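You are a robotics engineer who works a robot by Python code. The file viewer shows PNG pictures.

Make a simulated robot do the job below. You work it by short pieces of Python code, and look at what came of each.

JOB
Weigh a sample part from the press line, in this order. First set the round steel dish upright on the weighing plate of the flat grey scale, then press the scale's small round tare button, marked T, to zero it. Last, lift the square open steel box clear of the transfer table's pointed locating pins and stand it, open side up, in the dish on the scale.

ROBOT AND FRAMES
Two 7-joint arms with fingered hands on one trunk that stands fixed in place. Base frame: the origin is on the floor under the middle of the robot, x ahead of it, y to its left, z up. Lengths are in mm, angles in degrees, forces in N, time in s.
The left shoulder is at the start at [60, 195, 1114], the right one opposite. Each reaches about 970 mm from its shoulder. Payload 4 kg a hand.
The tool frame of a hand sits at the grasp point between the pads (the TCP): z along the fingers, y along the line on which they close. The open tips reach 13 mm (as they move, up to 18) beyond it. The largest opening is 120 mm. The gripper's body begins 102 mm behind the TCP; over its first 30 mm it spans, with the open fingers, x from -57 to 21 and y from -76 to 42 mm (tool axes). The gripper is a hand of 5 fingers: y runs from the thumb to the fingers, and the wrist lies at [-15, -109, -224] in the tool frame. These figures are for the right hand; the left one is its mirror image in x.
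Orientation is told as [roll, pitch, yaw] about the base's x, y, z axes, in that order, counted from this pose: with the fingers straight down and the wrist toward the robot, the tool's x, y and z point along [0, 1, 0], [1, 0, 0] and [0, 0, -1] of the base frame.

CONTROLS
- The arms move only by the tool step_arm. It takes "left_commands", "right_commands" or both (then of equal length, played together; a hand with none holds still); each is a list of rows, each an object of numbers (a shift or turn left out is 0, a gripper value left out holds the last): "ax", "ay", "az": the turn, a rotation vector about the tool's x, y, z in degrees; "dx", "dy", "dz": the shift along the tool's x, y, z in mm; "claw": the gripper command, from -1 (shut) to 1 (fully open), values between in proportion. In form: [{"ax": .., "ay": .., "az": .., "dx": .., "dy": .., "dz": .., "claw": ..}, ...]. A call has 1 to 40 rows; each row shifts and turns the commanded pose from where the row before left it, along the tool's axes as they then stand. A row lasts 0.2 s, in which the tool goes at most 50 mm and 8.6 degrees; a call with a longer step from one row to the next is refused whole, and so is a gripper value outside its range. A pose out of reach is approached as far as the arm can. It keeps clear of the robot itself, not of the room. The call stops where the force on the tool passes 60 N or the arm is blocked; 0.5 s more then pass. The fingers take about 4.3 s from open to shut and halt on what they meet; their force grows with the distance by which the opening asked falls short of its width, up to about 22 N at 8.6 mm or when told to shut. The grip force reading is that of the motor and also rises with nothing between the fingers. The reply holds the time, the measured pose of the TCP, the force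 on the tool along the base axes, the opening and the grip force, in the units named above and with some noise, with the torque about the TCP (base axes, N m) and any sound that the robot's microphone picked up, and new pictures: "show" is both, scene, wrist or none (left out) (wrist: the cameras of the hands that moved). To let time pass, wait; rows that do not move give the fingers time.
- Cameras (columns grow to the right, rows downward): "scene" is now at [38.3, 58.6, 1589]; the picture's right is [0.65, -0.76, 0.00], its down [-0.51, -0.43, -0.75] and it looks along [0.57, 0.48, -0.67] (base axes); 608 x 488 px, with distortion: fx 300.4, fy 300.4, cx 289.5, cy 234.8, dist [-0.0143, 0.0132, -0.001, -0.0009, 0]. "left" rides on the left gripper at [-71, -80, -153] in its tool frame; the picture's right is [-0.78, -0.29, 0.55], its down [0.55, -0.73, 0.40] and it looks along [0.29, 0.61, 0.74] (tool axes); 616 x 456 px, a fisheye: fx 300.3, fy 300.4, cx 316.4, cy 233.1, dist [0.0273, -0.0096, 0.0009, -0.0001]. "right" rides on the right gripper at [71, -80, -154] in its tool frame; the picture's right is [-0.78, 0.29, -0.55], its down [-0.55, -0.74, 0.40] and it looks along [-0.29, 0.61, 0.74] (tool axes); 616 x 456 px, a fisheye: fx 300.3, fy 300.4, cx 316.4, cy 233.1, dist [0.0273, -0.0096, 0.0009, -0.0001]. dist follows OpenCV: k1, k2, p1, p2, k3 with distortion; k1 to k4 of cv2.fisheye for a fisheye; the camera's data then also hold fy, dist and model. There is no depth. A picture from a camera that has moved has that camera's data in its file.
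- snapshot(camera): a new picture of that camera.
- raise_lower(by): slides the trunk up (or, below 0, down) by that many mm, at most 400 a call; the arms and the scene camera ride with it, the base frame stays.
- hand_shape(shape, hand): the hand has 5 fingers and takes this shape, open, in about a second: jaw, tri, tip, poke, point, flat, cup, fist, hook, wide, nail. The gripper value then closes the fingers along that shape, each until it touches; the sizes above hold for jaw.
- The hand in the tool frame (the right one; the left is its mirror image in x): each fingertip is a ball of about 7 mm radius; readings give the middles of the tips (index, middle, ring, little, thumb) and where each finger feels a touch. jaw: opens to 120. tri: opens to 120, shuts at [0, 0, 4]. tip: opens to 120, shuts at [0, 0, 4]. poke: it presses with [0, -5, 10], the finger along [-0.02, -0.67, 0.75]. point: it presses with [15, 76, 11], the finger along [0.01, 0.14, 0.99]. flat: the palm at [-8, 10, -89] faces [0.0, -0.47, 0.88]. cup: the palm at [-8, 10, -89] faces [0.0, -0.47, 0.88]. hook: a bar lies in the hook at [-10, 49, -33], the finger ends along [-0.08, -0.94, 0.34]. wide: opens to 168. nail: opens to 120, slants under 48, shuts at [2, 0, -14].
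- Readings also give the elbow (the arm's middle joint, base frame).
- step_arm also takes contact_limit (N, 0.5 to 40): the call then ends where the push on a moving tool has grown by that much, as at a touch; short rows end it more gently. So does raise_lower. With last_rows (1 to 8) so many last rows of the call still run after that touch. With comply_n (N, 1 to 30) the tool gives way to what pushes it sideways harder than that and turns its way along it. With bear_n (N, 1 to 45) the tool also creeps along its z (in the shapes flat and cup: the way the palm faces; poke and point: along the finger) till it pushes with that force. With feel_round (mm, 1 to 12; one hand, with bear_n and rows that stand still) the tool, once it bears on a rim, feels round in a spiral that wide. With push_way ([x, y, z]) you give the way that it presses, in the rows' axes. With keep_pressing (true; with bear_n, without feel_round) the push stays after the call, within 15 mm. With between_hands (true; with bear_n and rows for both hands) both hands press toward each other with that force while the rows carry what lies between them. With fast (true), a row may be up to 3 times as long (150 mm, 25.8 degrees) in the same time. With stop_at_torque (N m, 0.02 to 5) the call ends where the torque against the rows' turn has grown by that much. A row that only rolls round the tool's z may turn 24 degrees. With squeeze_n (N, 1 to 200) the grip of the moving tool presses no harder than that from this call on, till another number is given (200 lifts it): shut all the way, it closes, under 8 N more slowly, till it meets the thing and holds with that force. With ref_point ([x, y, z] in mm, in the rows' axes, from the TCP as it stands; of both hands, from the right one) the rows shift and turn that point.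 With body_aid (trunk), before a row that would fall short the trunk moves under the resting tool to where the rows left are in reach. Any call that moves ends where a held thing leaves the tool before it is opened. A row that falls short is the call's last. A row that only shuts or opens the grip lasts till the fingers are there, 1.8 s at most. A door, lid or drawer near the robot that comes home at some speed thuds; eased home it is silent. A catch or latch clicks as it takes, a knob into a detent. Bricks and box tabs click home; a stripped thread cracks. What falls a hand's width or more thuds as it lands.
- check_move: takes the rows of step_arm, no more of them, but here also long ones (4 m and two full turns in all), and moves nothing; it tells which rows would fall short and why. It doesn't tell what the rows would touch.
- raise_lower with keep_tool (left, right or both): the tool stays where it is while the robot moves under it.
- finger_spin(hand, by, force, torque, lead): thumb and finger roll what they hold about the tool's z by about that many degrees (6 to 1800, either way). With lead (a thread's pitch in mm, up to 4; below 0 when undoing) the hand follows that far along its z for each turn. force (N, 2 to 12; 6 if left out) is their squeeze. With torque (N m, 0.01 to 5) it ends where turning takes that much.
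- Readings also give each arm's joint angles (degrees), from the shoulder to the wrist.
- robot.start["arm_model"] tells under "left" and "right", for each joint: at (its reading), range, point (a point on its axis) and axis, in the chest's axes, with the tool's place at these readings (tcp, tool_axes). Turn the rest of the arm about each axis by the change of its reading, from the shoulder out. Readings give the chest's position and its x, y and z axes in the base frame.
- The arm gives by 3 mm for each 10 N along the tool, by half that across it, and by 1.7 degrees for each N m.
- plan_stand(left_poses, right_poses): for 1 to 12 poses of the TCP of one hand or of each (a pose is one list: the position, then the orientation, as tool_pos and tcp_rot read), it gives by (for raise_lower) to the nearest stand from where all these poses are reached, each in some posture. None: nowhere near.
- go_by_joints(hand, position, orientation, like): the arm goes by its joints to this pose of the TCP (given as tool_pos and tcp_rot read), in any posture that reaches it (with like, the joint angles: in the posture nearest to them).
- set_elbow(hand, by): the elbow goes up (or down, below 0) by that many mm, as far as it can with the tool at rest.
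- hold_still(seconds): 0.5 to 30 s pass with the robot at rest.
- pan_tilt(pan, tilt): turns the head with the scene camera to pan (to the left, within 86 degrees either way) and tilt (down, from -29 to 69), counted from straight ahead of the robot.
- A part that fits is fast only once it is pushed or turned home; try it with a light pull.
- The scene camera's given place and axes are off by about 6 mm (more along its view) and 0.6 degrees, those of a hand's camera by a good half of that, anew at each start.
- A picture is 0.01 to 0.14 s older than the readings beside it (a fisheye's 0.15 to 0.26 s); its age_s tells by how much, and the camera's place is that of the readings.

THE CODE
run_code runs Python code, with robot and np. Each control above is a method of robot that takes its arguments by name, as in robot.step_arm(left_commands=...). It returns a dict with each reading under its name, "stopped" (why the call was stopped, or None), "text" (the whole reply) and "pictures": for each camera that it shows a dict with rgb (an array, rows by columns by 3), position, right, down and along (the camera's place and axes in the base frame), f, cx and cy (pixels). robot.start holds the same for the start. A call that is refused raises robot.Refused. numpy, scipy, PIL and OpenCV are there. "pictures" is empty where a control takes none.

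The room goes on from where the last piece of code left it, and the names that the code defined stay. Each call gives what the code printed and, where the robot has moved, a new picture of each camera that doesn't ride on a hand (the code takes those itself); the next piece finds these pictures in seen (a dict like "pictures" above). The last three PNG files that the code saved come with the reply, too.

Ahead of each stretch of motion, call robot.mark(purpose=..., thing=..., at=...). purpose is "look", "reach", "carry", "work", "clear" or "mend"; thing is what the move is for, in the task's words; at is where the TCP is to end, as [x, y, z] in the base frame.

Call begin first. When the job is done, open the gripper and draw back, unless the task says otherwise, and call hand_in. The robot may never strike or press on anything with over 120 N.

Request:
begin()

```text
The code runs in /workdir/runs/start0.
t: 0.0
left_tool_pos: [310.4, 433.4, 1288.1]
left_tcp_rot: [-0.2, 0.1, 0.1]
left_contact_force: [-0.4, -0.2, -0.3]
left_ft_torque: [0.0, -0.01, 0.01]
left_opening: 119.5
left_grip_force: 0.0
left_shape: jaw
left_fingertips: [[-6.0, 67.3, 5.1], [11.1, 67.2, 5.1], [28.0, 68.9, -0.2], [42.9, 69.2, -17.8], [-0.3, -67.2, 1.8]]
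left_joint angles: [15.1, -33.7, 0.6, 106.8, -6.8, 66.1, -20.8]
left_elbow: [-96.4, 261.7, 1423.2]
right_tool_pos: [558.5, 75.7, 1246.1]
right_tcp_rot: [-0.1, 0.0, 0.1]
right_contact_force: [0.0, 0.2, -1.1]
right_ft_torque: [0.01, 0.02, 0.0]
right_opening: 119.6
right_grip_force: 0.1
right_shape: jaw
right_fingertips: [[5.8, 65.8, 4.1], [-10.9, 66.9, 4.8], [-28.3, 67.9, -0.2], [-43.2, 68.7, -18.3], [-0.5, -66.9, 1.5]]
right_joint angles: [-36.9, 22.7, 13.8, 91.5, -51.5, 63.7, 65.3]
right_elbow: [190.8, -199.7, 1443.9]
trunk travel left (down, up): [-536.0, 54.0]
chest position: [0.2, 0.3, 1113.3]
chest axes: [[1.0, 0.0004, -0.0007], [-0.0004, 1.0, -0.0009], [0.0007, 0.0009, 1.0]]
head pan, tilt: [40.4, 41.8]
at 0 s; pictures: scene
```

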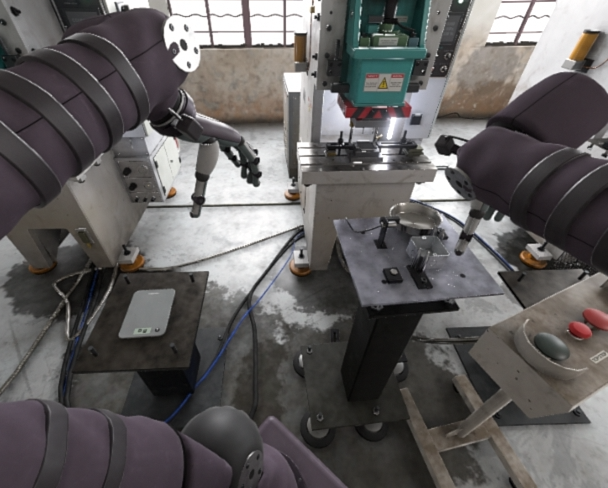

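```python
from PIL import Image
import cv2, json
print(robot.start.keys())
print(robot.start['arm_model'])
p=robot.start['pictures']['scene']
print({k:v for k,v in p.items() if k!='rgb'})
def save(p,name,crop=None,s=2):
    im=Image.fromarray(np.asarray(p['rgb']).astype(np.uint8))
    if crop: im=im.crop(crop)
    im=im.resize((int(im.width*s),int(im.height*s)),Image.LANCZOS); im.save(name)
P0=p
save(p,'a.png',(320,180,520,330),6)
save(p,'b.png',(70,250,220,390),6)
r=robot.snapshot(camera='right'); print(r['text']); R0=r['pictures']['right']
save(R0,'c.png')
```

```text
dict_keys(['stopped', 'text', 't', 'left_tool_pos', 'left_tcp_rot', 'left_contact_force', 'left_ft_torque', 'left_opening', 'left_grip_force', 'left_shape', 'left_fingertips', 'left_joint angles', 'left_elbow', 'right_tool_pos', 'right_tcp_rot', 'right_contact_force', 'right_ft_torque', 'right_opening', 'right_grip_force', 'right_shape', 'right_fingertips', 'right_joint angles', 'right_elbow', 'trunk travel left (down, up)', 'chest position', 'chest axes', 'head pan, tilt', 'pictures', 'arm_model'])
{'left': {'at': [15.13, -33.7, 0.57, 106.75, -6.83, 66.12, -20.84], 'range': [[-129.0, 129.0], [-84.0, 118.0], [-147.0, 147.0], [2.0, 147.0], [-164.0, 164.0], [-115.0, 115.0], [-172.0, 172.0]], 'point': [[59.3, 136.7, -155.7], [59.2, 193.6, 0.5], [2.5, 209.3, 88.3], [-99.3, 260.4, 310.2], [-5.2, 306.8, 366.9], [199.1, 445.7, 399.3], [241.2, 445.8, 343.4]], 'axis': [[-0.0007, 0.342, 0.9397], [-0.2608, 0.9071, -0.3303], [0.5362, -0.1485, -0.831], [-0.2528, 0.911, -0.3259], [-0.9258, -0.3256, -0.1922], [-0.2844, 0.9346, -0.2135], [-0.6026, -0.0011, 0.7981]], 'slides': [False, False, False, False, False, False, False], 'tcp': [307.9, 431.0, 175.7], 'tool_axes': [[-0.0006, 1.0, 0.0009], [1.0, 0.0006, 0.001], [0.001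, 0.0009, -1.0]]}, 'right': {'at': [-36.87, 22.67, 13.79, 91.54, -51.53, 63.71, 65.29], 'range': [[-129.0, 129.0], [-84.0, 118.0], [-147.0, 147.0], [2.0, 147.0], [-164.0, 164.0], [-115.0, 115.0], [-172.0, 172.0]], 'point': [[59.3, -138.6, -155.9], [59.2, -195.7, 0.1], [91.7, -206.3, 100.2], [189.2, -200.3, 329.7], [265.4, -111.0, 351.0], [448.4, 57.9, 356.2], [490.6, 58.0, 300.3]], 'axis': [[0.0007, 0.3438, -0.9391], [-0.6002, 0.7512, 0.2746], [0.3076, -0.1001, 0.9462], [-0.7589, 0.5741, 0.3074], [0.5655, 0.8151, -0.126], [-0.725, 0.4183, -0.5472], [0.6031, 0.0017, -0.7977]], 'slides': [False, False, False, False, False, False, False], 'tcp': [557.4, 73.3, 132.7], 'tool_axes': [[-0.0007, 1.0, 0.0015], [1.0, 0.0007, 0.0016], [0.0016, 0.0015, -1.0]]}}
{'position': array([  38.3,   58.6, 1589. ]), 'right': array([ 6.478e-01, -7.618e-01,  3.000e-04]), 'down': array([-0.5079, -0.4321, -0.7452]), 'along': array([ 0.5678,  0.4826, -0.6668]), 'f': 300.4, 'cx': 289.5, 'cy': 234.8, 'fy': 300.4, 'dist': array([-0.0143,  0.0132, -0.001 , -0.0009,  0.    ]), 'model': 'radial', 'age_s': 0.096}
taken
at 0 s; pictures: a.png, b.png, c.png
```

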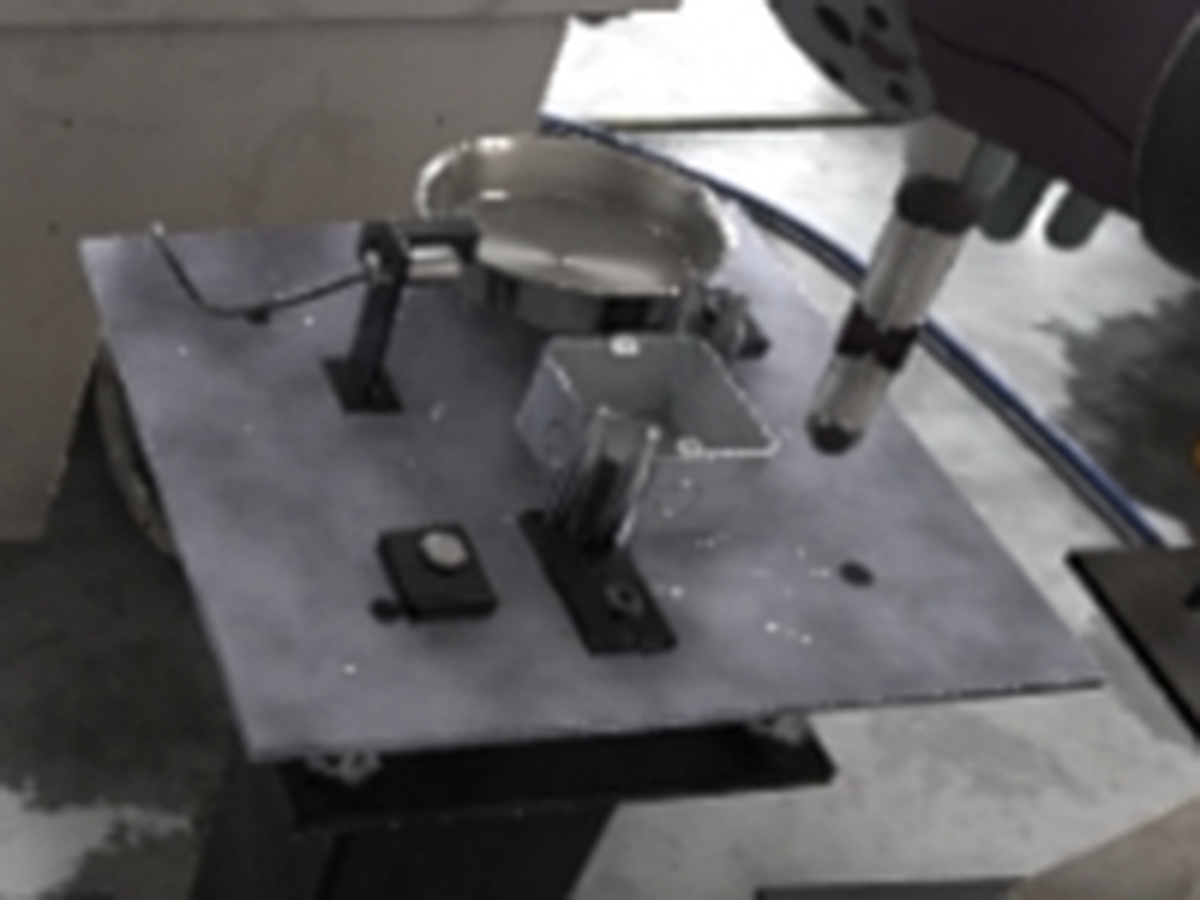

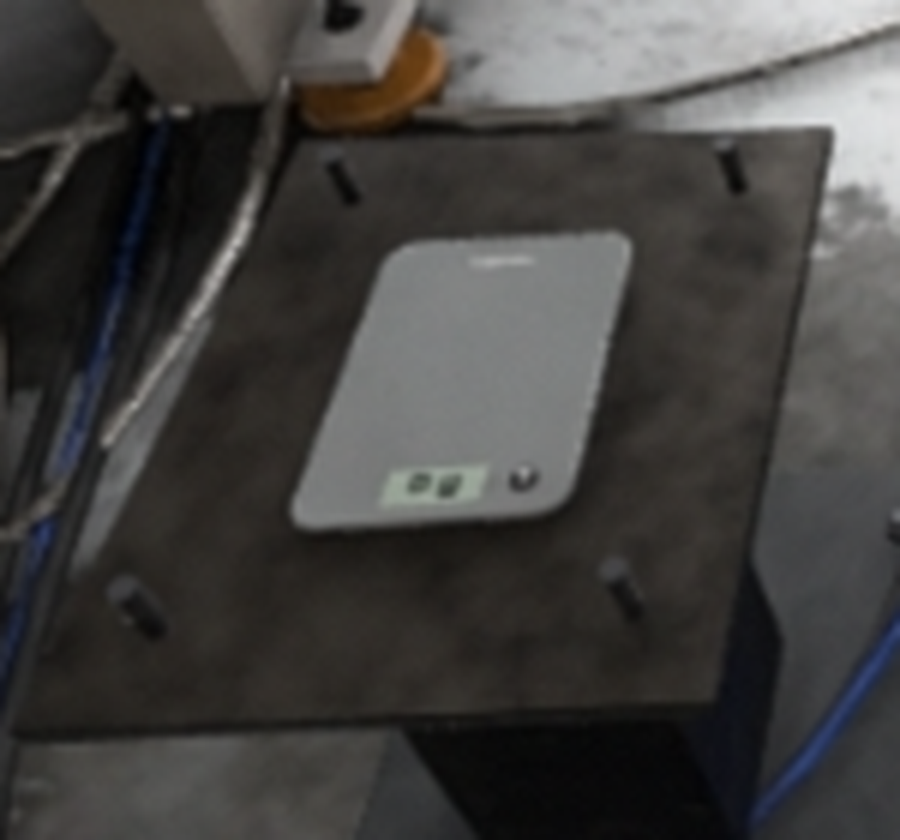

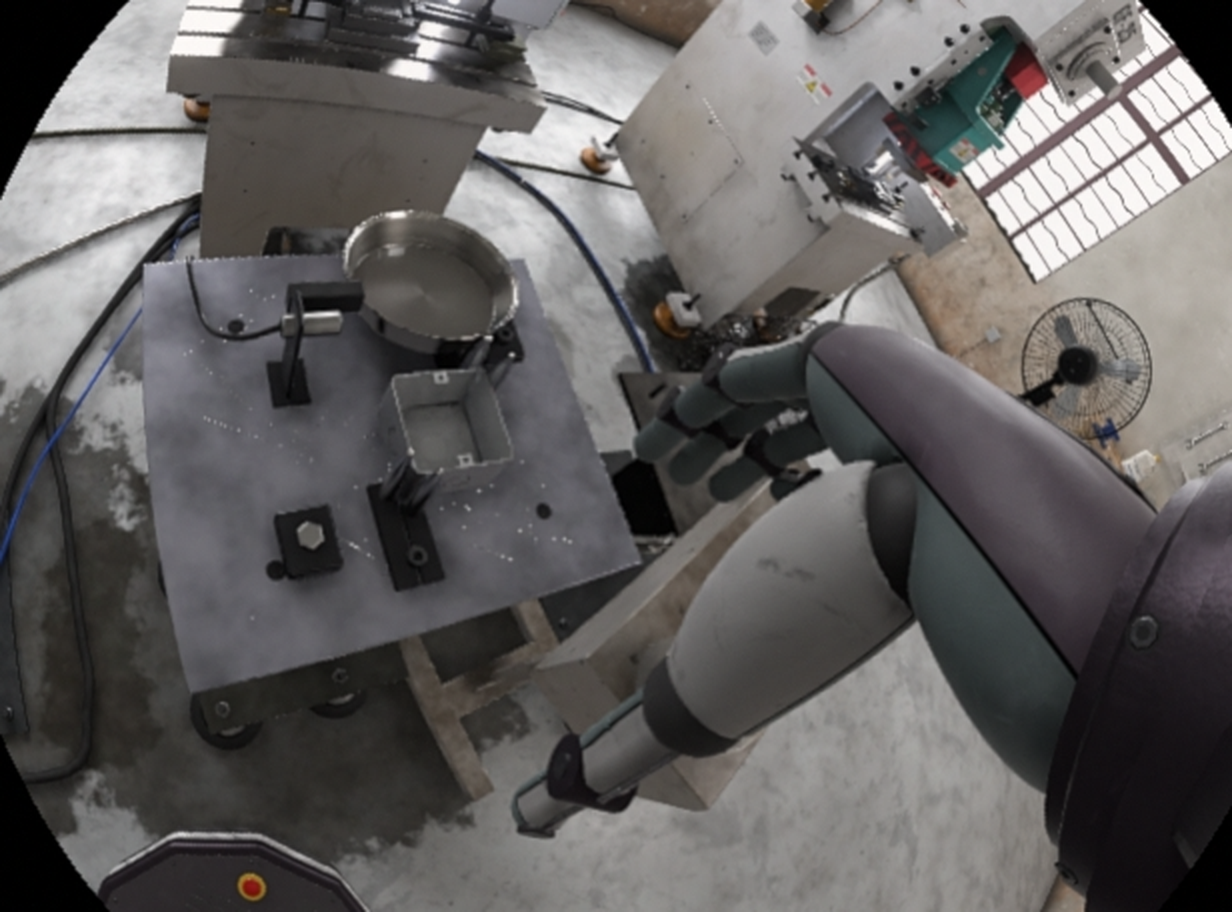

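```python
r=robot.snapshot(camera='left'); L0=r['pictures']['left']
save(L0,'a.png')
save(R0,'b.png',(130,90,290,210),7)
save(R0,'c.png',(160,160,280,300),7)
for p in (L0,R0): print({k:v for k,v in p.items() if k!='rgb'})
```

```text
{'position': array([ 228.5,  364.5, 1440.9]), 'right': array([-0.2902, -0.7862, -0.5456]), 'down': array([-0.7353,  0.5481, -0.3985]), 'along': array([ 0.6123,  0.2857, -0.7372]), 'f': 300.3, 'cx': 316.4, 'cy': 233.1, 'fy': 300.4, 'dist': array([ 0.0273, -0.0096,  0.0009, -0.0001]), 'model': 'fisheye', 'age_s': 0.218}
{'position': array([ 480.3,  147.2, 1399.1]), 'right': array([ 0.2926, -0.7839,  0.5475]), 'down': array([-0.7341, -0.5512, -0.3967]), 'along': array([ 0.6128, -0.2858, -0.7368]), 'f': 300.3, 'cx': 316.4, 'cy': 233.1, 'fy': 300.4, 'dist': array([ 0.0273, -0.0096,  0.0009, -0.0001]), 'model': 'fisheye', 'age_s': 0.196}
at 0 s; pictures: a.png, b.png, c.png
```

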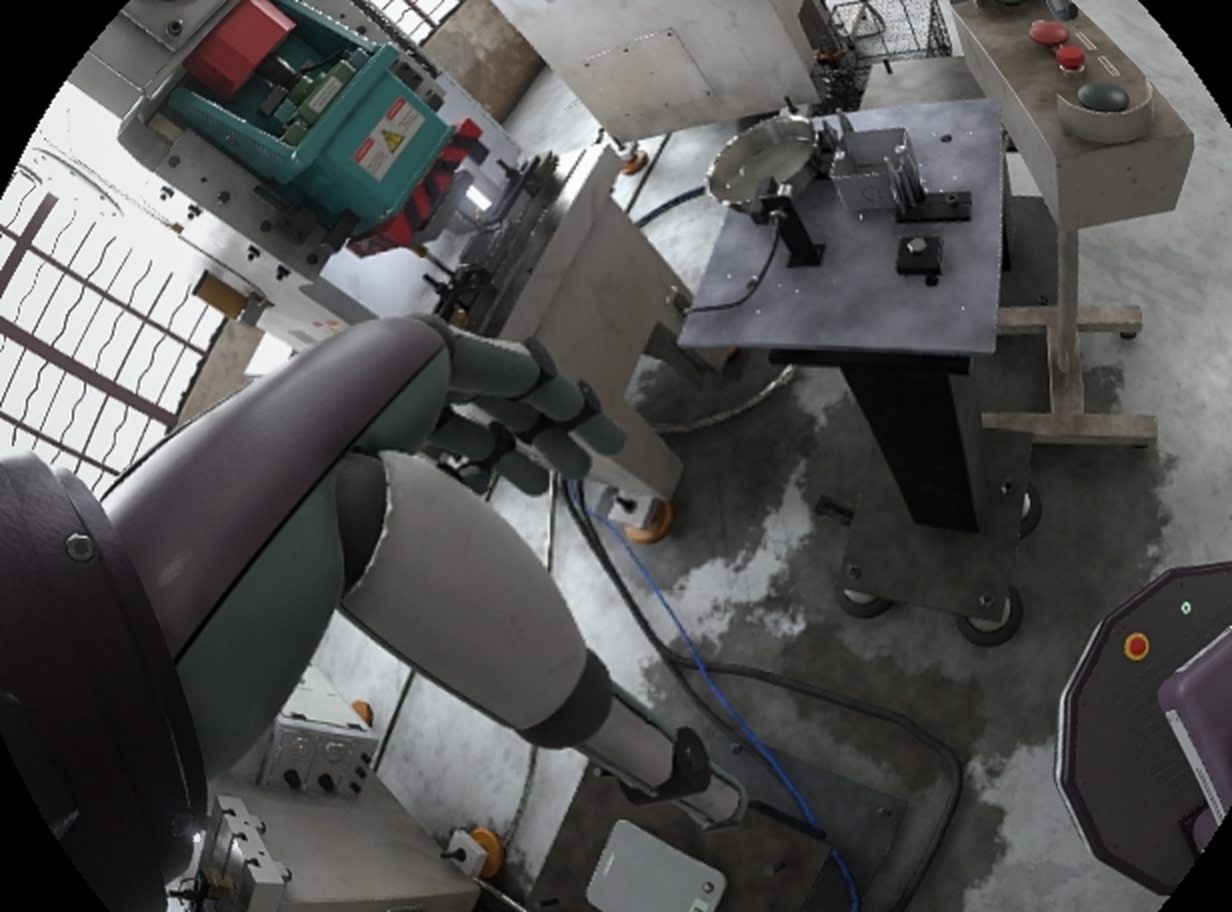

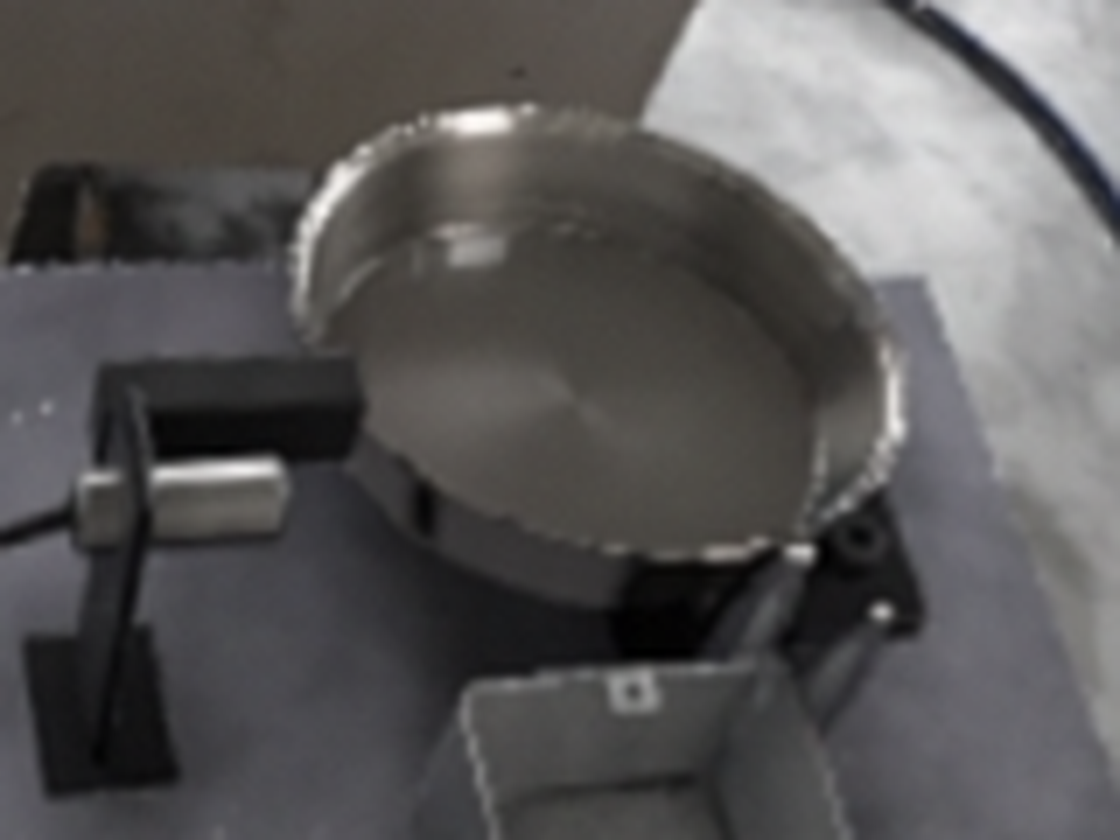

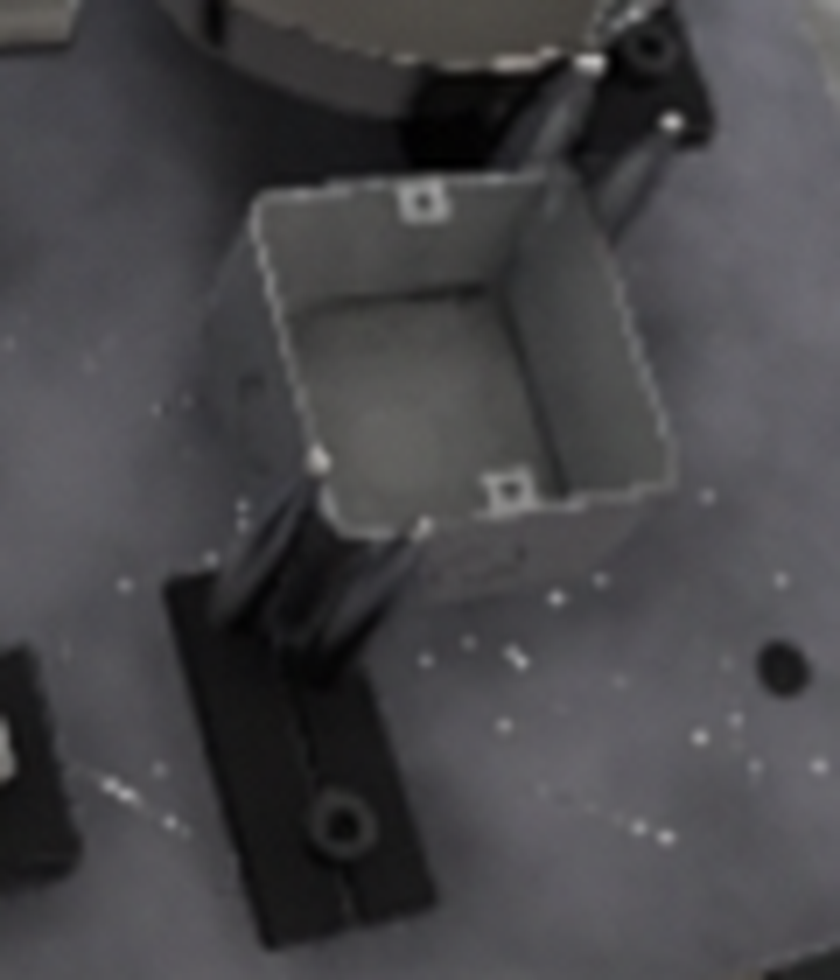

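```python
from scipy.spatial.transform import Rotation as Rot
from scipy.optimize import least_squares
from PIL import ImageDraw
def K(p): return np.array([[p['f'],0,p['cx']],[0,p['fy'],p['cy']],[0,0,1.]])
def RC(p):
    M=np.array([p['right'],p['down'],p['along']],float); u,s,v=np.linalg.svd(M); return u@v
def ray(p,uv):
    a=np.array(uv,float).reshape(-1,1,2)
    if p['model']=='fisheye': n=cv2.fisheye.undistortPoints(a,K(p),np.array(p['dist'],float))
    else: n=cv2.undistortPoints(a,K(p),np.array(p['dist'],float))
    n=n.reshape(-1,2); d=np.c_[n,np.ones(len(n))]@RC(p); d/=np.linalg.norm(d,axis=1)[:,None]
    return d if np.ndim(uv)>1 else d[0]
def proj(p,X):
    Xc=(np.array(X,float).reshape(-1,3)-p['position'])@RC(p).T
    if p['model']=='fisheye':
        rr=np.hypot(Xc[:,0],Xc[:,1])+1e-12; th=np.arctan2(rr,Xc[:,2]); k=p['dist']
        td=th*(1+k[0]*th**2+k[1]*th**4+k[2]*th**6+k[3]*th**8)
        uv=np.c_[p['f']*td*Xc[:,0]/rr+p['cx'],p['fy']*td*Xc[:,1]/rr+p['cy']]
    else:
        uv=cv2.projectPoints(Xc.reshape(-1,1,3),np.zeros(3),np.zeros(3),K(p),np.array(p['dist'],float))[0].reshape(-1,2)
    return uv if np.ndim(X)>1 else uv[0]
def tri(obs):
    A=np.zeros((3,3));b=np.zeros(3)
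    for p,uv in obs:
        d=ray(p,uv);M=np.eye(3)-np.outer(d,d);A+=M;b+=M@p['position']
    X=np.linalg.solve(A,b)
    return X.round(1),[(proj(p,X)-uv).round(1).tolist() for p,uv in obs]
def onz(p,uv,z):
    d=ray(p,uv); o=np.array(p['position'])
    if d.ndim==1: return o+d*(z-o[2])/d[2]
    return o+d*((z-o[2])/d[:,2])[:,None]
def avg(cam,n=6):
    ps=[robot.snapshot(camera=cam)['pictures'][cam] for i in range(n)]
    p=dict(ps[-1]); p['rgb']=np.mean([q['rgb'].astype(float) for q in ps],0)
    for k in ('position','right','down','along'): p[k]=np.mean([q[k] for q in ps],0)
    return p
def view(p,name,crop=None,s=6,gam=1.0,pts=None,lines=None,grid=10):
    a=np.asarray(p['rgb']).astype(float)/255
    a=(np.clip(a,0,1)**gam*255).astype(np.uint8)
    if crop is None: crop=(0,0,a.shape[1],a.shape[0])
    im=Image.fromarray(a).crop(crop); im=im.resize((int(im.width*s),int(im.height*s)),Image.BICUBIC)
    d=ImageDraw.Draw(im)
    f=lambda uv:((uv[0]-crop[0]+.5)*s,(uv[1]-crop[1]+.5)*s)
    if grid:
        for u in range((crop[0]//grid+1)*grid,crop[2],grid):
            x=f((u,0))[0]; d.line([x,0,x,8],fill='yellow'); d.text((x-8,9),str(u),fill='yellow')
        for v in range((crop[1]//grid+1)*grid,crop[3],grid):
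            y=f((0,v))[1]; d.line([0,y,8,y],fill='yellow'); d.text((9,y-5),str(v),fill='yellow')
    if pts is not None:
        for q in proj(p,np.array(pts).reshape(-1,3)):
            x,y=f(q); d.ellipse([x-2,y-2,x+2,y+2],fill='red')
    if lines:
        for l in lines: d.line([f(q) for q in proj(p,np.array(l))],fill='lime')
    im.save(name)
def uv(crop,s,x,y): return np.array([x/s+crop[0]-.5,y/s+crop[1]-.5])
S0=avg('scene');L0=avg('left');R0=avg('right')
view(S0,'a.png',(325,190,510,315),7,.7)
view(L0,'b.png',(335,35,510,185),7,.7)
view(R0,'c.png',(60,90,330,360),4,.7)
```

```text
at 0 s; pictures: a.png, b.png, c.png
```

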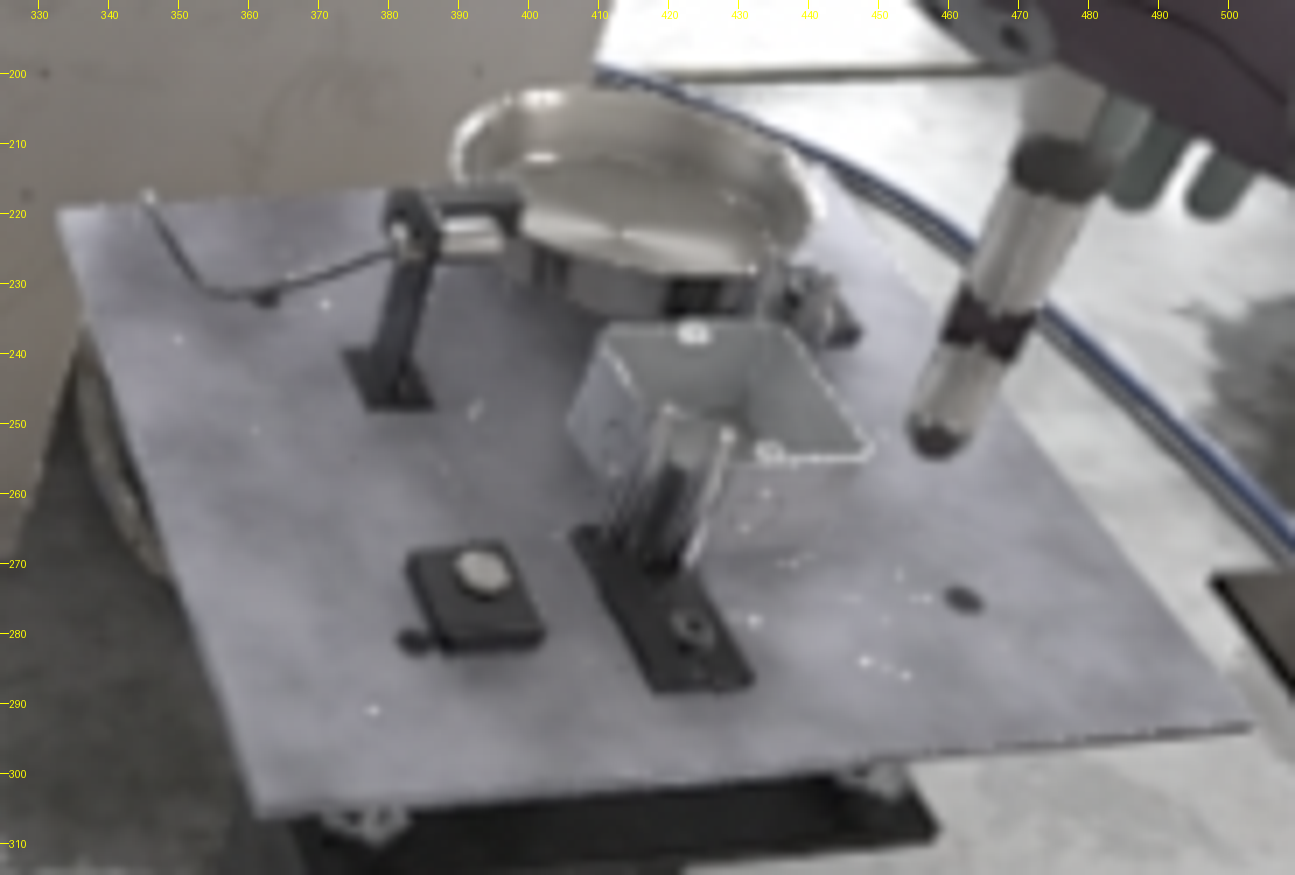

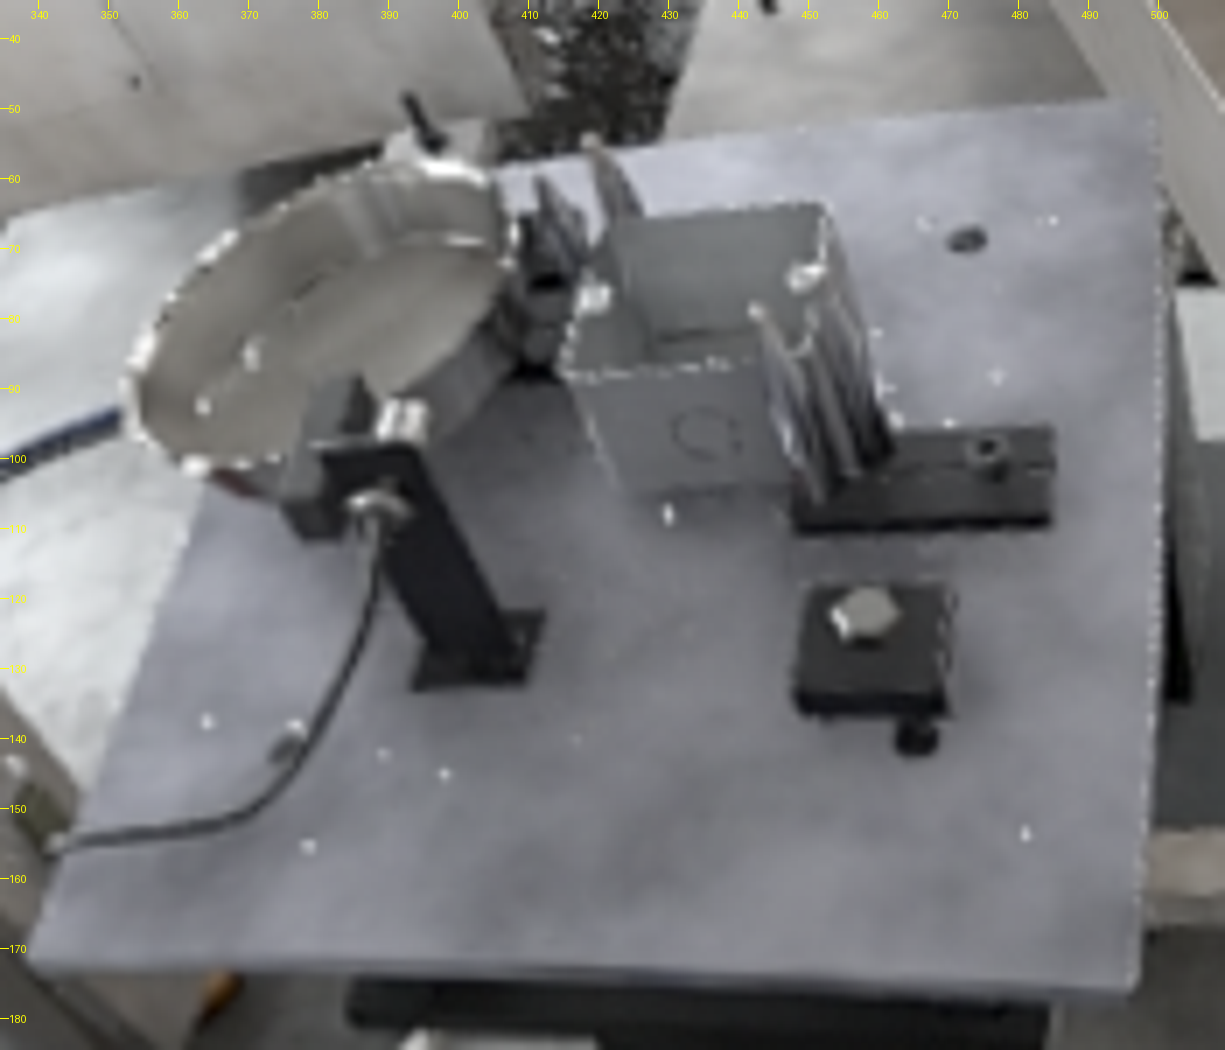

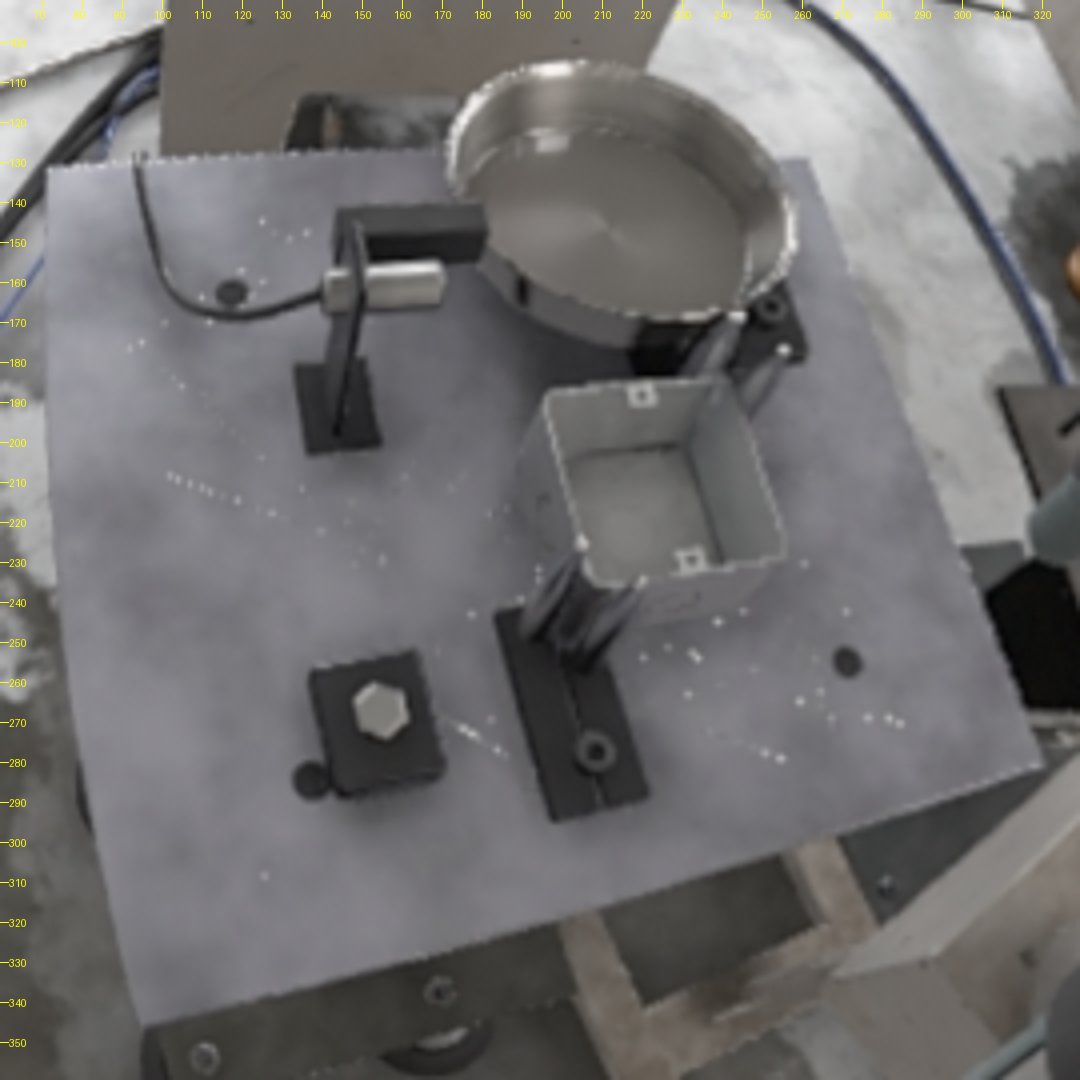

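```python
s_=lambda x,y:(S0,uv((325,190),7,x,y)); l_=lambda x,y:(L0,uv((335,35),7,x,y)); r_=lambda x,y:(R0,uv((60,90),4,x,y))
F={'tFL':[s_(57,209),l_(28,960),r_(48,168)],
'tNL':[s_(257,808),l_(1137,988),r_(143,1026)],
'tNR':[s_(1252,724),l_(1156,99),r_(1044,764)],
'hole1':[s_(963,599),l_(966,239),r_(847,662)],
'hole2':[s_(414,641),l_(916,739),r_(311,779)],
'hole3':[s_(265,298),l_(287,747),r_(231,292)],
'hex':[s_(483,570),l_(866,610),r_(382,710)],
'tabF':[s_(693,332),l_(594,297),r_(642,395)],
'tabN':[s_(768,452),l_(806,275),r_(692,560)],
'bFL':[s_(607,328),l_(563,378),r_(546,393)],
'bFR':[s_(778,322),l_(612,217),r_(724,377)],
'bNR':[s_(875,456),l_(828,202),r_(787,556)],
'pin1':[s_(668,408),l_(757,310),r_(581,541)],
'pin2':[s_(728,434),r_(643,580)],
'pin3':[l_(541,180),r_(738,316)],
'pin4':[l_(591,140),r_(784,350)],
'bolt':[s_(693,624),l_(987,449),r_(595,750)],
'dishc':[s_(622,235),r_(608,229)],
}
for k,o in F.items(): print(k,*tri(o))
view(S0,'a.png',(70,260,220,385),8,.7)
view(L0,'b.png',(255,365,430,456),7,.7)
```

```text
tFL [701.3 437.4 990.7] [[0.9, -1.6], [1.5, 2.3], [-0.0, 0.1]]
tNL [475.6 200.8 988.5] [[1.3, -1.7], [1.4, 2.9], [0.3, -0.2]]
tNR [738.5 -52.2 987.7] [[1.6, -2.0], [0.9, 2.0], [-0.3, 0.6]]
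hole1 [728.6  46.6 989.6] [[0.9, -1.8], [1.3, 2.0], [0.3, 0.1]]
hole2 [574.9 195.  990.1] [[0.6, -1.6], [1.6, 2.2], [0.6, -0.3]]
hole3 [706.1 333.2 993.6] [[0.8, -2.0], [2.0, 2.5], [0.3, -0.2]]
hex [ 601.7  185.7 1013.1] [[0.9, -1.7], [1.7, 2.3], [0.2, -0.4]]
tabF [ 742.7  172.6 1041.3] [[0.8, -1.8], [1.5, 2.0], [0.2, 0.1]]
tabN [ 696.5  125.  1041.2] [[1.0, -1.8], [1.3, 2.1], [-0.0, 0.3]]
bFL [ 720.8  200.1 1040.9] [[0.1, -1.4], [1.4, 1.5], [0.8, -0.2]]
bFR [ 764.6  149.5 1047.1] [[0.6, -2.3], [0.8, 2.1], [0.8, 1.9]]
bNR [ 723.1   95.4 1037.9] [[0.5, -1.8], [1.4, 2.0], [0.7, 0.2]]
pin1 [ 664.9  158.7 1066.6] [[0.7, -2.0], [1.6, 2.3], [0.6, 0.3]]
pin2 [ 671.7  136.8 1055.2] [[0.3, 0.0], [-0.4, -0.1]]
pin3 [ 775.1  161.1 1071. ] [[0.4, 0.1], [-0.0, -0.6]]
pin4 [ 772.1  140.8 1074.6] [[0.7, 0.2], [-0.0, -1.1]]
bolt [ 633.3  117.8 1005.6] [[0.7, -1.5], [1.3, 1.9], [0.3, -0.1]]
dishc [849.6 234.8 984.3] [[-0.4, -0.2], [0.7, 0.4]]
at 0 s; pictures: a.png, b.png
```

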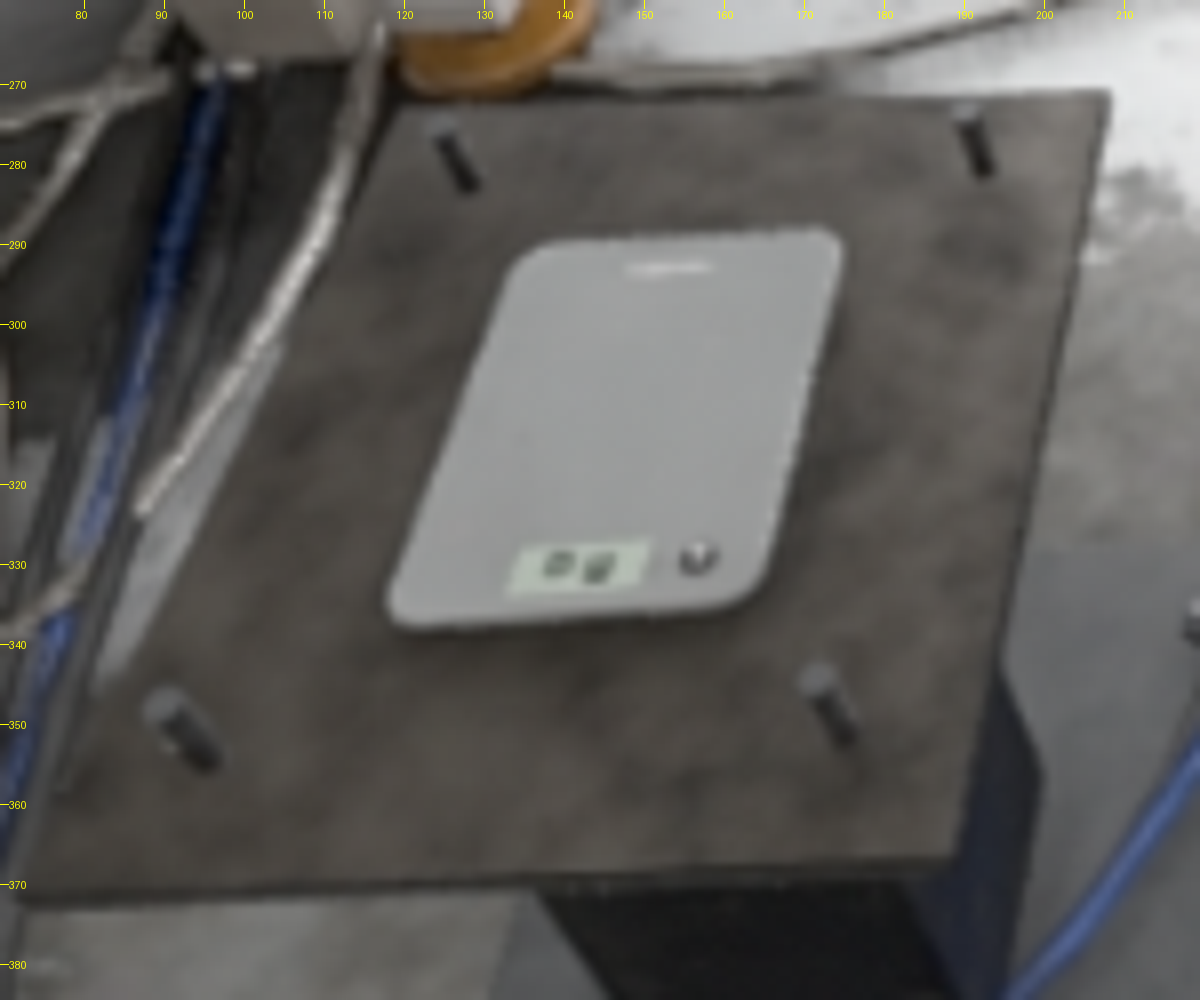

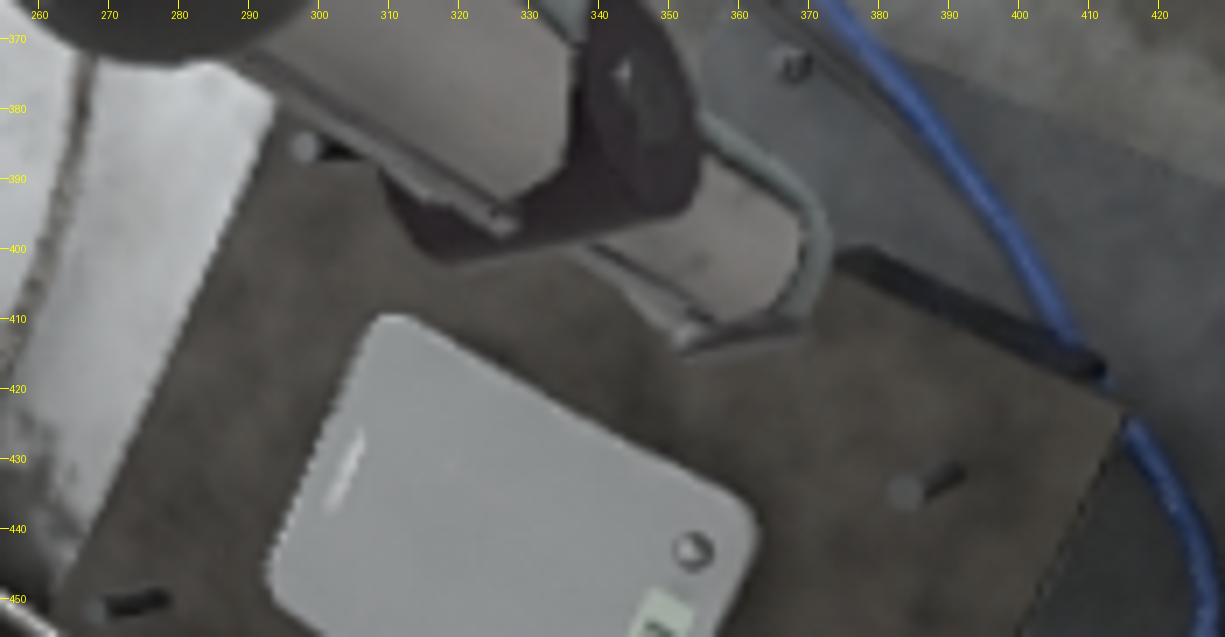

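```python
S0['cam']='S';L0['cam']='L';R0['cam']='R'
s2=lambda x,y:(S0,uv((70,260),8,x,y)); l2=lambda x,y:(L0,uv((255,365),7,x,y))
F.update({'btn':[s2(698,557),l2(692,551)],'logo':[s2(670,267),l2(345,470)],
'pFL':[s2(442,127),l2(94,610)],'pFR':[s2(966,116),l2(306,147)],'pNR':[s2(819,678),l2(904,492)],
'sNR':[s2(953,857),l2(1130,403)],'dispFR':[s2(652,540),l2(652,588)]})
F.pop('bFR');F.pop('dishc')
CAL={c:np.zeros(6) for c in 'SLR'}
def cor(p,cal=None):
    c=(cal or CAL)[p['cam']]; q=dict(p); M=RC(p)
    q['position']=np.array(p['position'])+c[3:]@M
    M2=Rot.from_rotvec(np.radians(c[:3])).as_matrix().T@M
    q['right'],q['down'],q['along']=M2; return q
def bundle(F,extra=None,pr=True):
    global CAL
    ks=list(F); X0=np.array([tri(F[k])[0] for k in ks])
    sig={'S':[.4,.4,.4,3,3,5],'L':[.22,.22,.22,2,2,3],'R':[.22,.22,.22,2,2,3]}
    def res(x):
        cal={c:x[6*i:6*i+6] for i,c in enumerate('SLR')}; X=dict(zip(ks,x[18:].reshape(-1,3)))
        cache={}; out=[cal[c]/sig[c] for c in 'SLR']
        for k in ks:
            for p,u in F[k]:
                if id(p) not in cache: cache[id(p)]=cor(p,cal)
                out.append((proj(cache[id(p)],X[k])-u)/.4)
        if extra: out.append(np.array(extra(X)))
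        return np.concatenate(out)
    sol=least_squares(res,np.r_[np.zeros(18),X0.ravel()],loss='soft_l1',f_scale=2)
    CAL={c:sol.x[6*i:6*i+6] for i,c in enumerate('SLR')}
    X=dict(zip(ks,sol.x[18:].reshape(-1,3)))
    sd=np.sqrt(np.diag(np.linalg.inv(sol.jac.T@sol.jac)))[18:].reshape(-1,3)
    print({c:v.round(2) for c,v in CAL.items()})
    if pr:
        for k,s in zip(ks,sd): print(k,X[k].round(1),'sd',s.round(1),[(proj(cor(p),X[k])-u).round(1).tolist() for p,u in F[k]])
    return X
def ex(X):
    z=[X[k][2] for k in ('tFL','tNL','tNR','hole1','hole2','hole3')]
    z2=[X[k][2] for k in ('pFL','pFR','pNR')]
    return list((z-np.mean(z))/.7)+list((z2-np.mean(z2))/.7)+[(X['logo'][2]-X['dispFR'][2])/.7]
X=bundle(F,ex)
```

```text
{'S': array([ 0.41,  0.22, -0.14,  0.21, -0.39,  3.5 ]), 'L': array([-0.22,  0.14, -0.11,  0.76,  1.15, -0.51]), 'R': array([-0.03, -0.03,  0.22,  0.9 , -0.79, -0.37])}
tFL [702.2 437.3 993.3] sd [4.3 2.8 4.7] [[0.2, -0.1], [-0.2, -0.3], [-0.2, 0.2]]
tNL [475.7 201.4 993.3] sd [2.5 1.9 4.6] [[0.4, -0.2], [-0.3, 0.1], [-0.1, 0.2]]
tNR [736.  -49.3 993.4] sd [4.6 3.5 4.7] [[0.5, -0.4], [-0.2, -0.0], [-0.4, 0.3]]
hole1 [727.2  48.  993.6] sd [4.5 2.8 4.7] [[-0.0, 0.0], [0.1, 0.1], [0.1, -0.1]]
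hole2 [574.6 195.7 993.7] sd [3.2 2.  4.7] [[-0.3, 0.1], [0.1, 0.0], [0.1, -0.1]]
hole3 [708.1 334.1 993.9] sd [4.3 2.3 4.7] [[-0.1, -0.1], [0.3, 0.7], [0.3, -0.2]]
hex [ 601.3  186.2 1016.6] sd [3.3 2.  4.5] [[0.1, 0.1], [0.3, 0.0], [-0.1, -0.2]]
tabF [ 743.   173.  1043.4] sd [4.7 2.1 4.6] [[0.0, 0.1], [0.2, -0.0], [-0.0, -0.2]]
tabN [ 696.4  125.6 1044. ] sd [4.2 2.3 4.5] [[0.3, 0.0], [-0.1, -0.0], [-0.2, 0.0]]
bFL [ 720.5  200.8 1043.1] sd [4.5 2.  4.6] [[-0.8, 0.6], [0.1, -0.3], [0.1, -0.2]]
bNR [ 721.9   96.6 1041.4] sd [4.5 2.5 4.7] [[-0.5, 0.0], [0.1, -0.0], [0.2, -0.0]]
pin1 [ 664.6  159.5 1069.5] sd [3.8 2.  4.2] [[-0.2, -0.3], [0.1, 0.1], [0.1, 0.0]]
pin2 [ 665.3  137.  1069.4] sd [4.  2.1 4.7] [[0.2, 0.0], [-0.1, -0.0]]
pin3 [ 780.6  160.4 1065.2] sd [5.3 2.2 4.7] [[-0.4, -0.1], [0.0, 0.3]]
pin4 [ 777.5  139.5 1068.6] sd [5.3 2.3 4.7] [[0.1, 0.0], [-0.0, -0.0]]
bolt [ 632.5  118.8 1009.4] sd [3.6 2.3 4.7] [[-0.1, 0.3], [-0.1, -0.2], [-0.0, -0.0]]
btn [189.  846.3 553.5] sd [ 3.7  9.6 14.6] [[0.1, 0.0], [-0.0, 0.1]]
logo [ 274.8 1011.3  554.5] sd [ 4.  12.3 14.7] [[0.3, -0.1], [-0.0, 0.3]]
pFL [ 238.1 1169.9  580.4] sd [ 4.1 14.4 13.7] [[-0.1, -0.2], [0.1, -0.1]]
pFR [431.2 959.  580.4] sd [ 4.9 11.1 13.7] [[0.1, -0.3], [0.2, 0.2]]
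pNR [186.  730.5 580.5] sd [ 3.5  7.6 13.7] [[-0.2, 0.2], [-0.1, -0.2]]
sNR [183.6 641.9 535.1] sd [ 3.5  5.9 12.8] [[0.1, 0.0], [-0.0, 0.1]]
dispFR [178.7 870.7 554.6] sd [ 3.8 10.1 14.7] [[-0.1, 0.1], [-0.0, -0.2]]
at 0 s; pictures: none, as the robot has not moved
```

```python
rim=[r_(*a) for a in [(447,160),(462,108),(505,74),(560,61),(620,66),(690,93),(750,138),(785,190),(797,235),(783,282),(700,320),(650,321),(590,305),(530,273)]]+\
[s_(*a) for a in [(450,160),(470,115),(540,88),(620,87),(700,105),(770,138),(812,180),(822,210),(720,274),(650,274),(580,260)]]+\
[l_(*a) for a in [(125,390),(145,335),(220,240),(300,190),(380,160),(440,158),(495,185),(517,240),(490,300),(440,358),(200,473),(145,440)]]
def rimres(x,obs):
    out=[]
    for p,u in obs:
        t=np.linspace(0,2*np.pi,1440); C=np.c_[x[0]+x[3]*np.cos(t),x[1]+x[3]*np.sin(t),x[2]+0*t]
        q=cor(p); d=np.linalg.norm(proj(q,C)-u,axis=1).min()
        w=onz(q,u,x[2]); out.append(d*np.sign(np.hypot(w[0]-x[0],w[1]-x[1])-x[3]))
    return np.array(out)
sol=least_squares(rimres,[830,230,1030,75],args=(rim,),diff_step=1e-4);print(sol.x.round(1),sol.fun.round(1))
D=sol.x
def circ(c,r,z): 
    t=np.linspace(0,2*np.pi,90); return np.c_[c[0]+r*np.cos(t),c[1]+r*np.sin(t),z+0*t]
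for a in [(608,229),(745,240),(530,132),(600,127),(690,165),(470,180),(600,345),(530,315)]: print(a,onz(cor(R0),r_(*a)[1],995).round(1))
print(onz(cor(S0),s_(622,235)[1],995))
sc=[onz(cor(S0),s2(*a)[1],554.5) for a in [(519,241),(849,226),(760,605),(374,632),(698,557),(520,548),(652,540),(640,590),(505,597)]]
print(np.round(sc,1)); print([np.linalg.norm(sc[i]-sc[(i+1)%4]) for i in range(4)])
for k,o in {'barEnd':[r_(484,205),l_(325,378)],'barEnd2':[r_(486,228),l_(362,374),s_(521,202)],'barL':[r_(335,210),l_(280,495)],'post':[r_(363,272),l_(415,441)]}.items(): print(k,tri([(cor(p),u) for p,u in o]))
view(cor(R0),'a.png',(130,90,290,300),5,.7,lines=[circ(D,D[3],D[2]),circ(D,D[3]-7,995)])
view(cor(L0),'b.png',(335,35,510,185),7,.7,lines=[circ(D,D[3],D[2]),circ(D,D[3]-7,995)])
def ortho(p,name,x0,x1,y0,y1,z,s=3,gam=.7,step=50):
    # x up, y left
    xs=np.arange(x1,x0,-1/s); ys=np.arange(y1,y0,-1/s); XX,YY=np.meshgrid(xs,ys,indexing='ij')
    u=proj(p,np.c_[XX.ravel(),YY.ravel(),np.full(XX.size,z)]).reshape(*XX.shape,2).astype(np.float32)
    a=cv2.remap(np.asarray(p['rgb']).astype(np.float32),u[...,0],u[...,1],cv2.INTER_CUBIC)
    im=Image.fromarray((np.clip(a/255,0,1)**gam*255).astype(np.uint8)); d=ImageDraw.Draw(im)
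    for x in range(int(x0//step+1)*step,int(x1),step):
        d.text((2,(x1-x)*s-5),str(x),fill='yellow')
        for y in range(int(y0//step+1)*step,int(y1),step):
            c=((y1-y)*s,(x1-x)*s); d.line([c[0]-3,c[1],c[0]+3,c[1]],fill='yellow');d.line([c[0],c[1]-3,c[0],c[1]+3],fill='yellow'); d.text((c[0]-8,2),str(y),fill='yellow')
    im.save(name)
ortho(cor(R0),'c.png',600,950,40,400,D[2])
```

```text
[ 831.   232.5 1040.1   72.7] [ 2.1  1.7  0.1 -1.4 -2.2 -2.5 -1.5 -0.   1.9  2.8 -0.3 -0.9 -1.8 -1.9
  1.7  0.4 -1.  -1.1 -0.8  0.   0.7  1.  -1.3 -1.1 -0.5 -0.2 -1.7 -0.7
  0.   1.3  1.7  0.9 -0.5 -2.  -1.9  2.9  1.2]
(608, 229) [842.1 234.1 995. ]
(745, 240) [885.5 182.6 995. ]
(530, 132) [863.4 293.4 995. ]
(600, 127) [891.7 271.6 995. ]
(690, 165) [905.4 226.5 995. ]
(470, 180) [819.9 295.8 995. ]
(600, 345) [787.1 203.1 995. ]
(530, 315) [779.3 234.1 995. ]
[849.13821132 233.1865378  995.        ]
[[ 230.2 1088.9  554.5]
 [ 351.4  963.4  554.5]
 [ 193.8  801.1  554.5]
 [  69.2  925.3  554.5]
 [ 188.7  845.9  554.5]
 [ 135.8  915.   554.5]
 [ 179.3  870.9  554.5]
 [ 161.3  851.   554.5]
 [ 118.   896.   554.5]]
[np.float64(174.55840153703878), np.float64(226.20232983203564), np.float64(175.8842684599218), np.float64(229.535828115903)]
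barEnd (array([ 753.6,  258.4, 1067.4]), [[-0.0, 0.1], [-0.0, -0.0]])
barEnd2 (array([ 743.4,  250.8, 1068.6]), [[-0.3, 0.8], [-0.4, 0.0], [0.3, -0.2]])
barL (array([ 712.7,  294.5, 1071.6]), [[0.0, -0.4], [0.2, 0.1]])
post (array([ 684.9,  261.8, 1086.4]), [[-0.1, 3.3], [-2.0, -0.8]])
at 0 s; pictures: a.png, b.png, c.png
```

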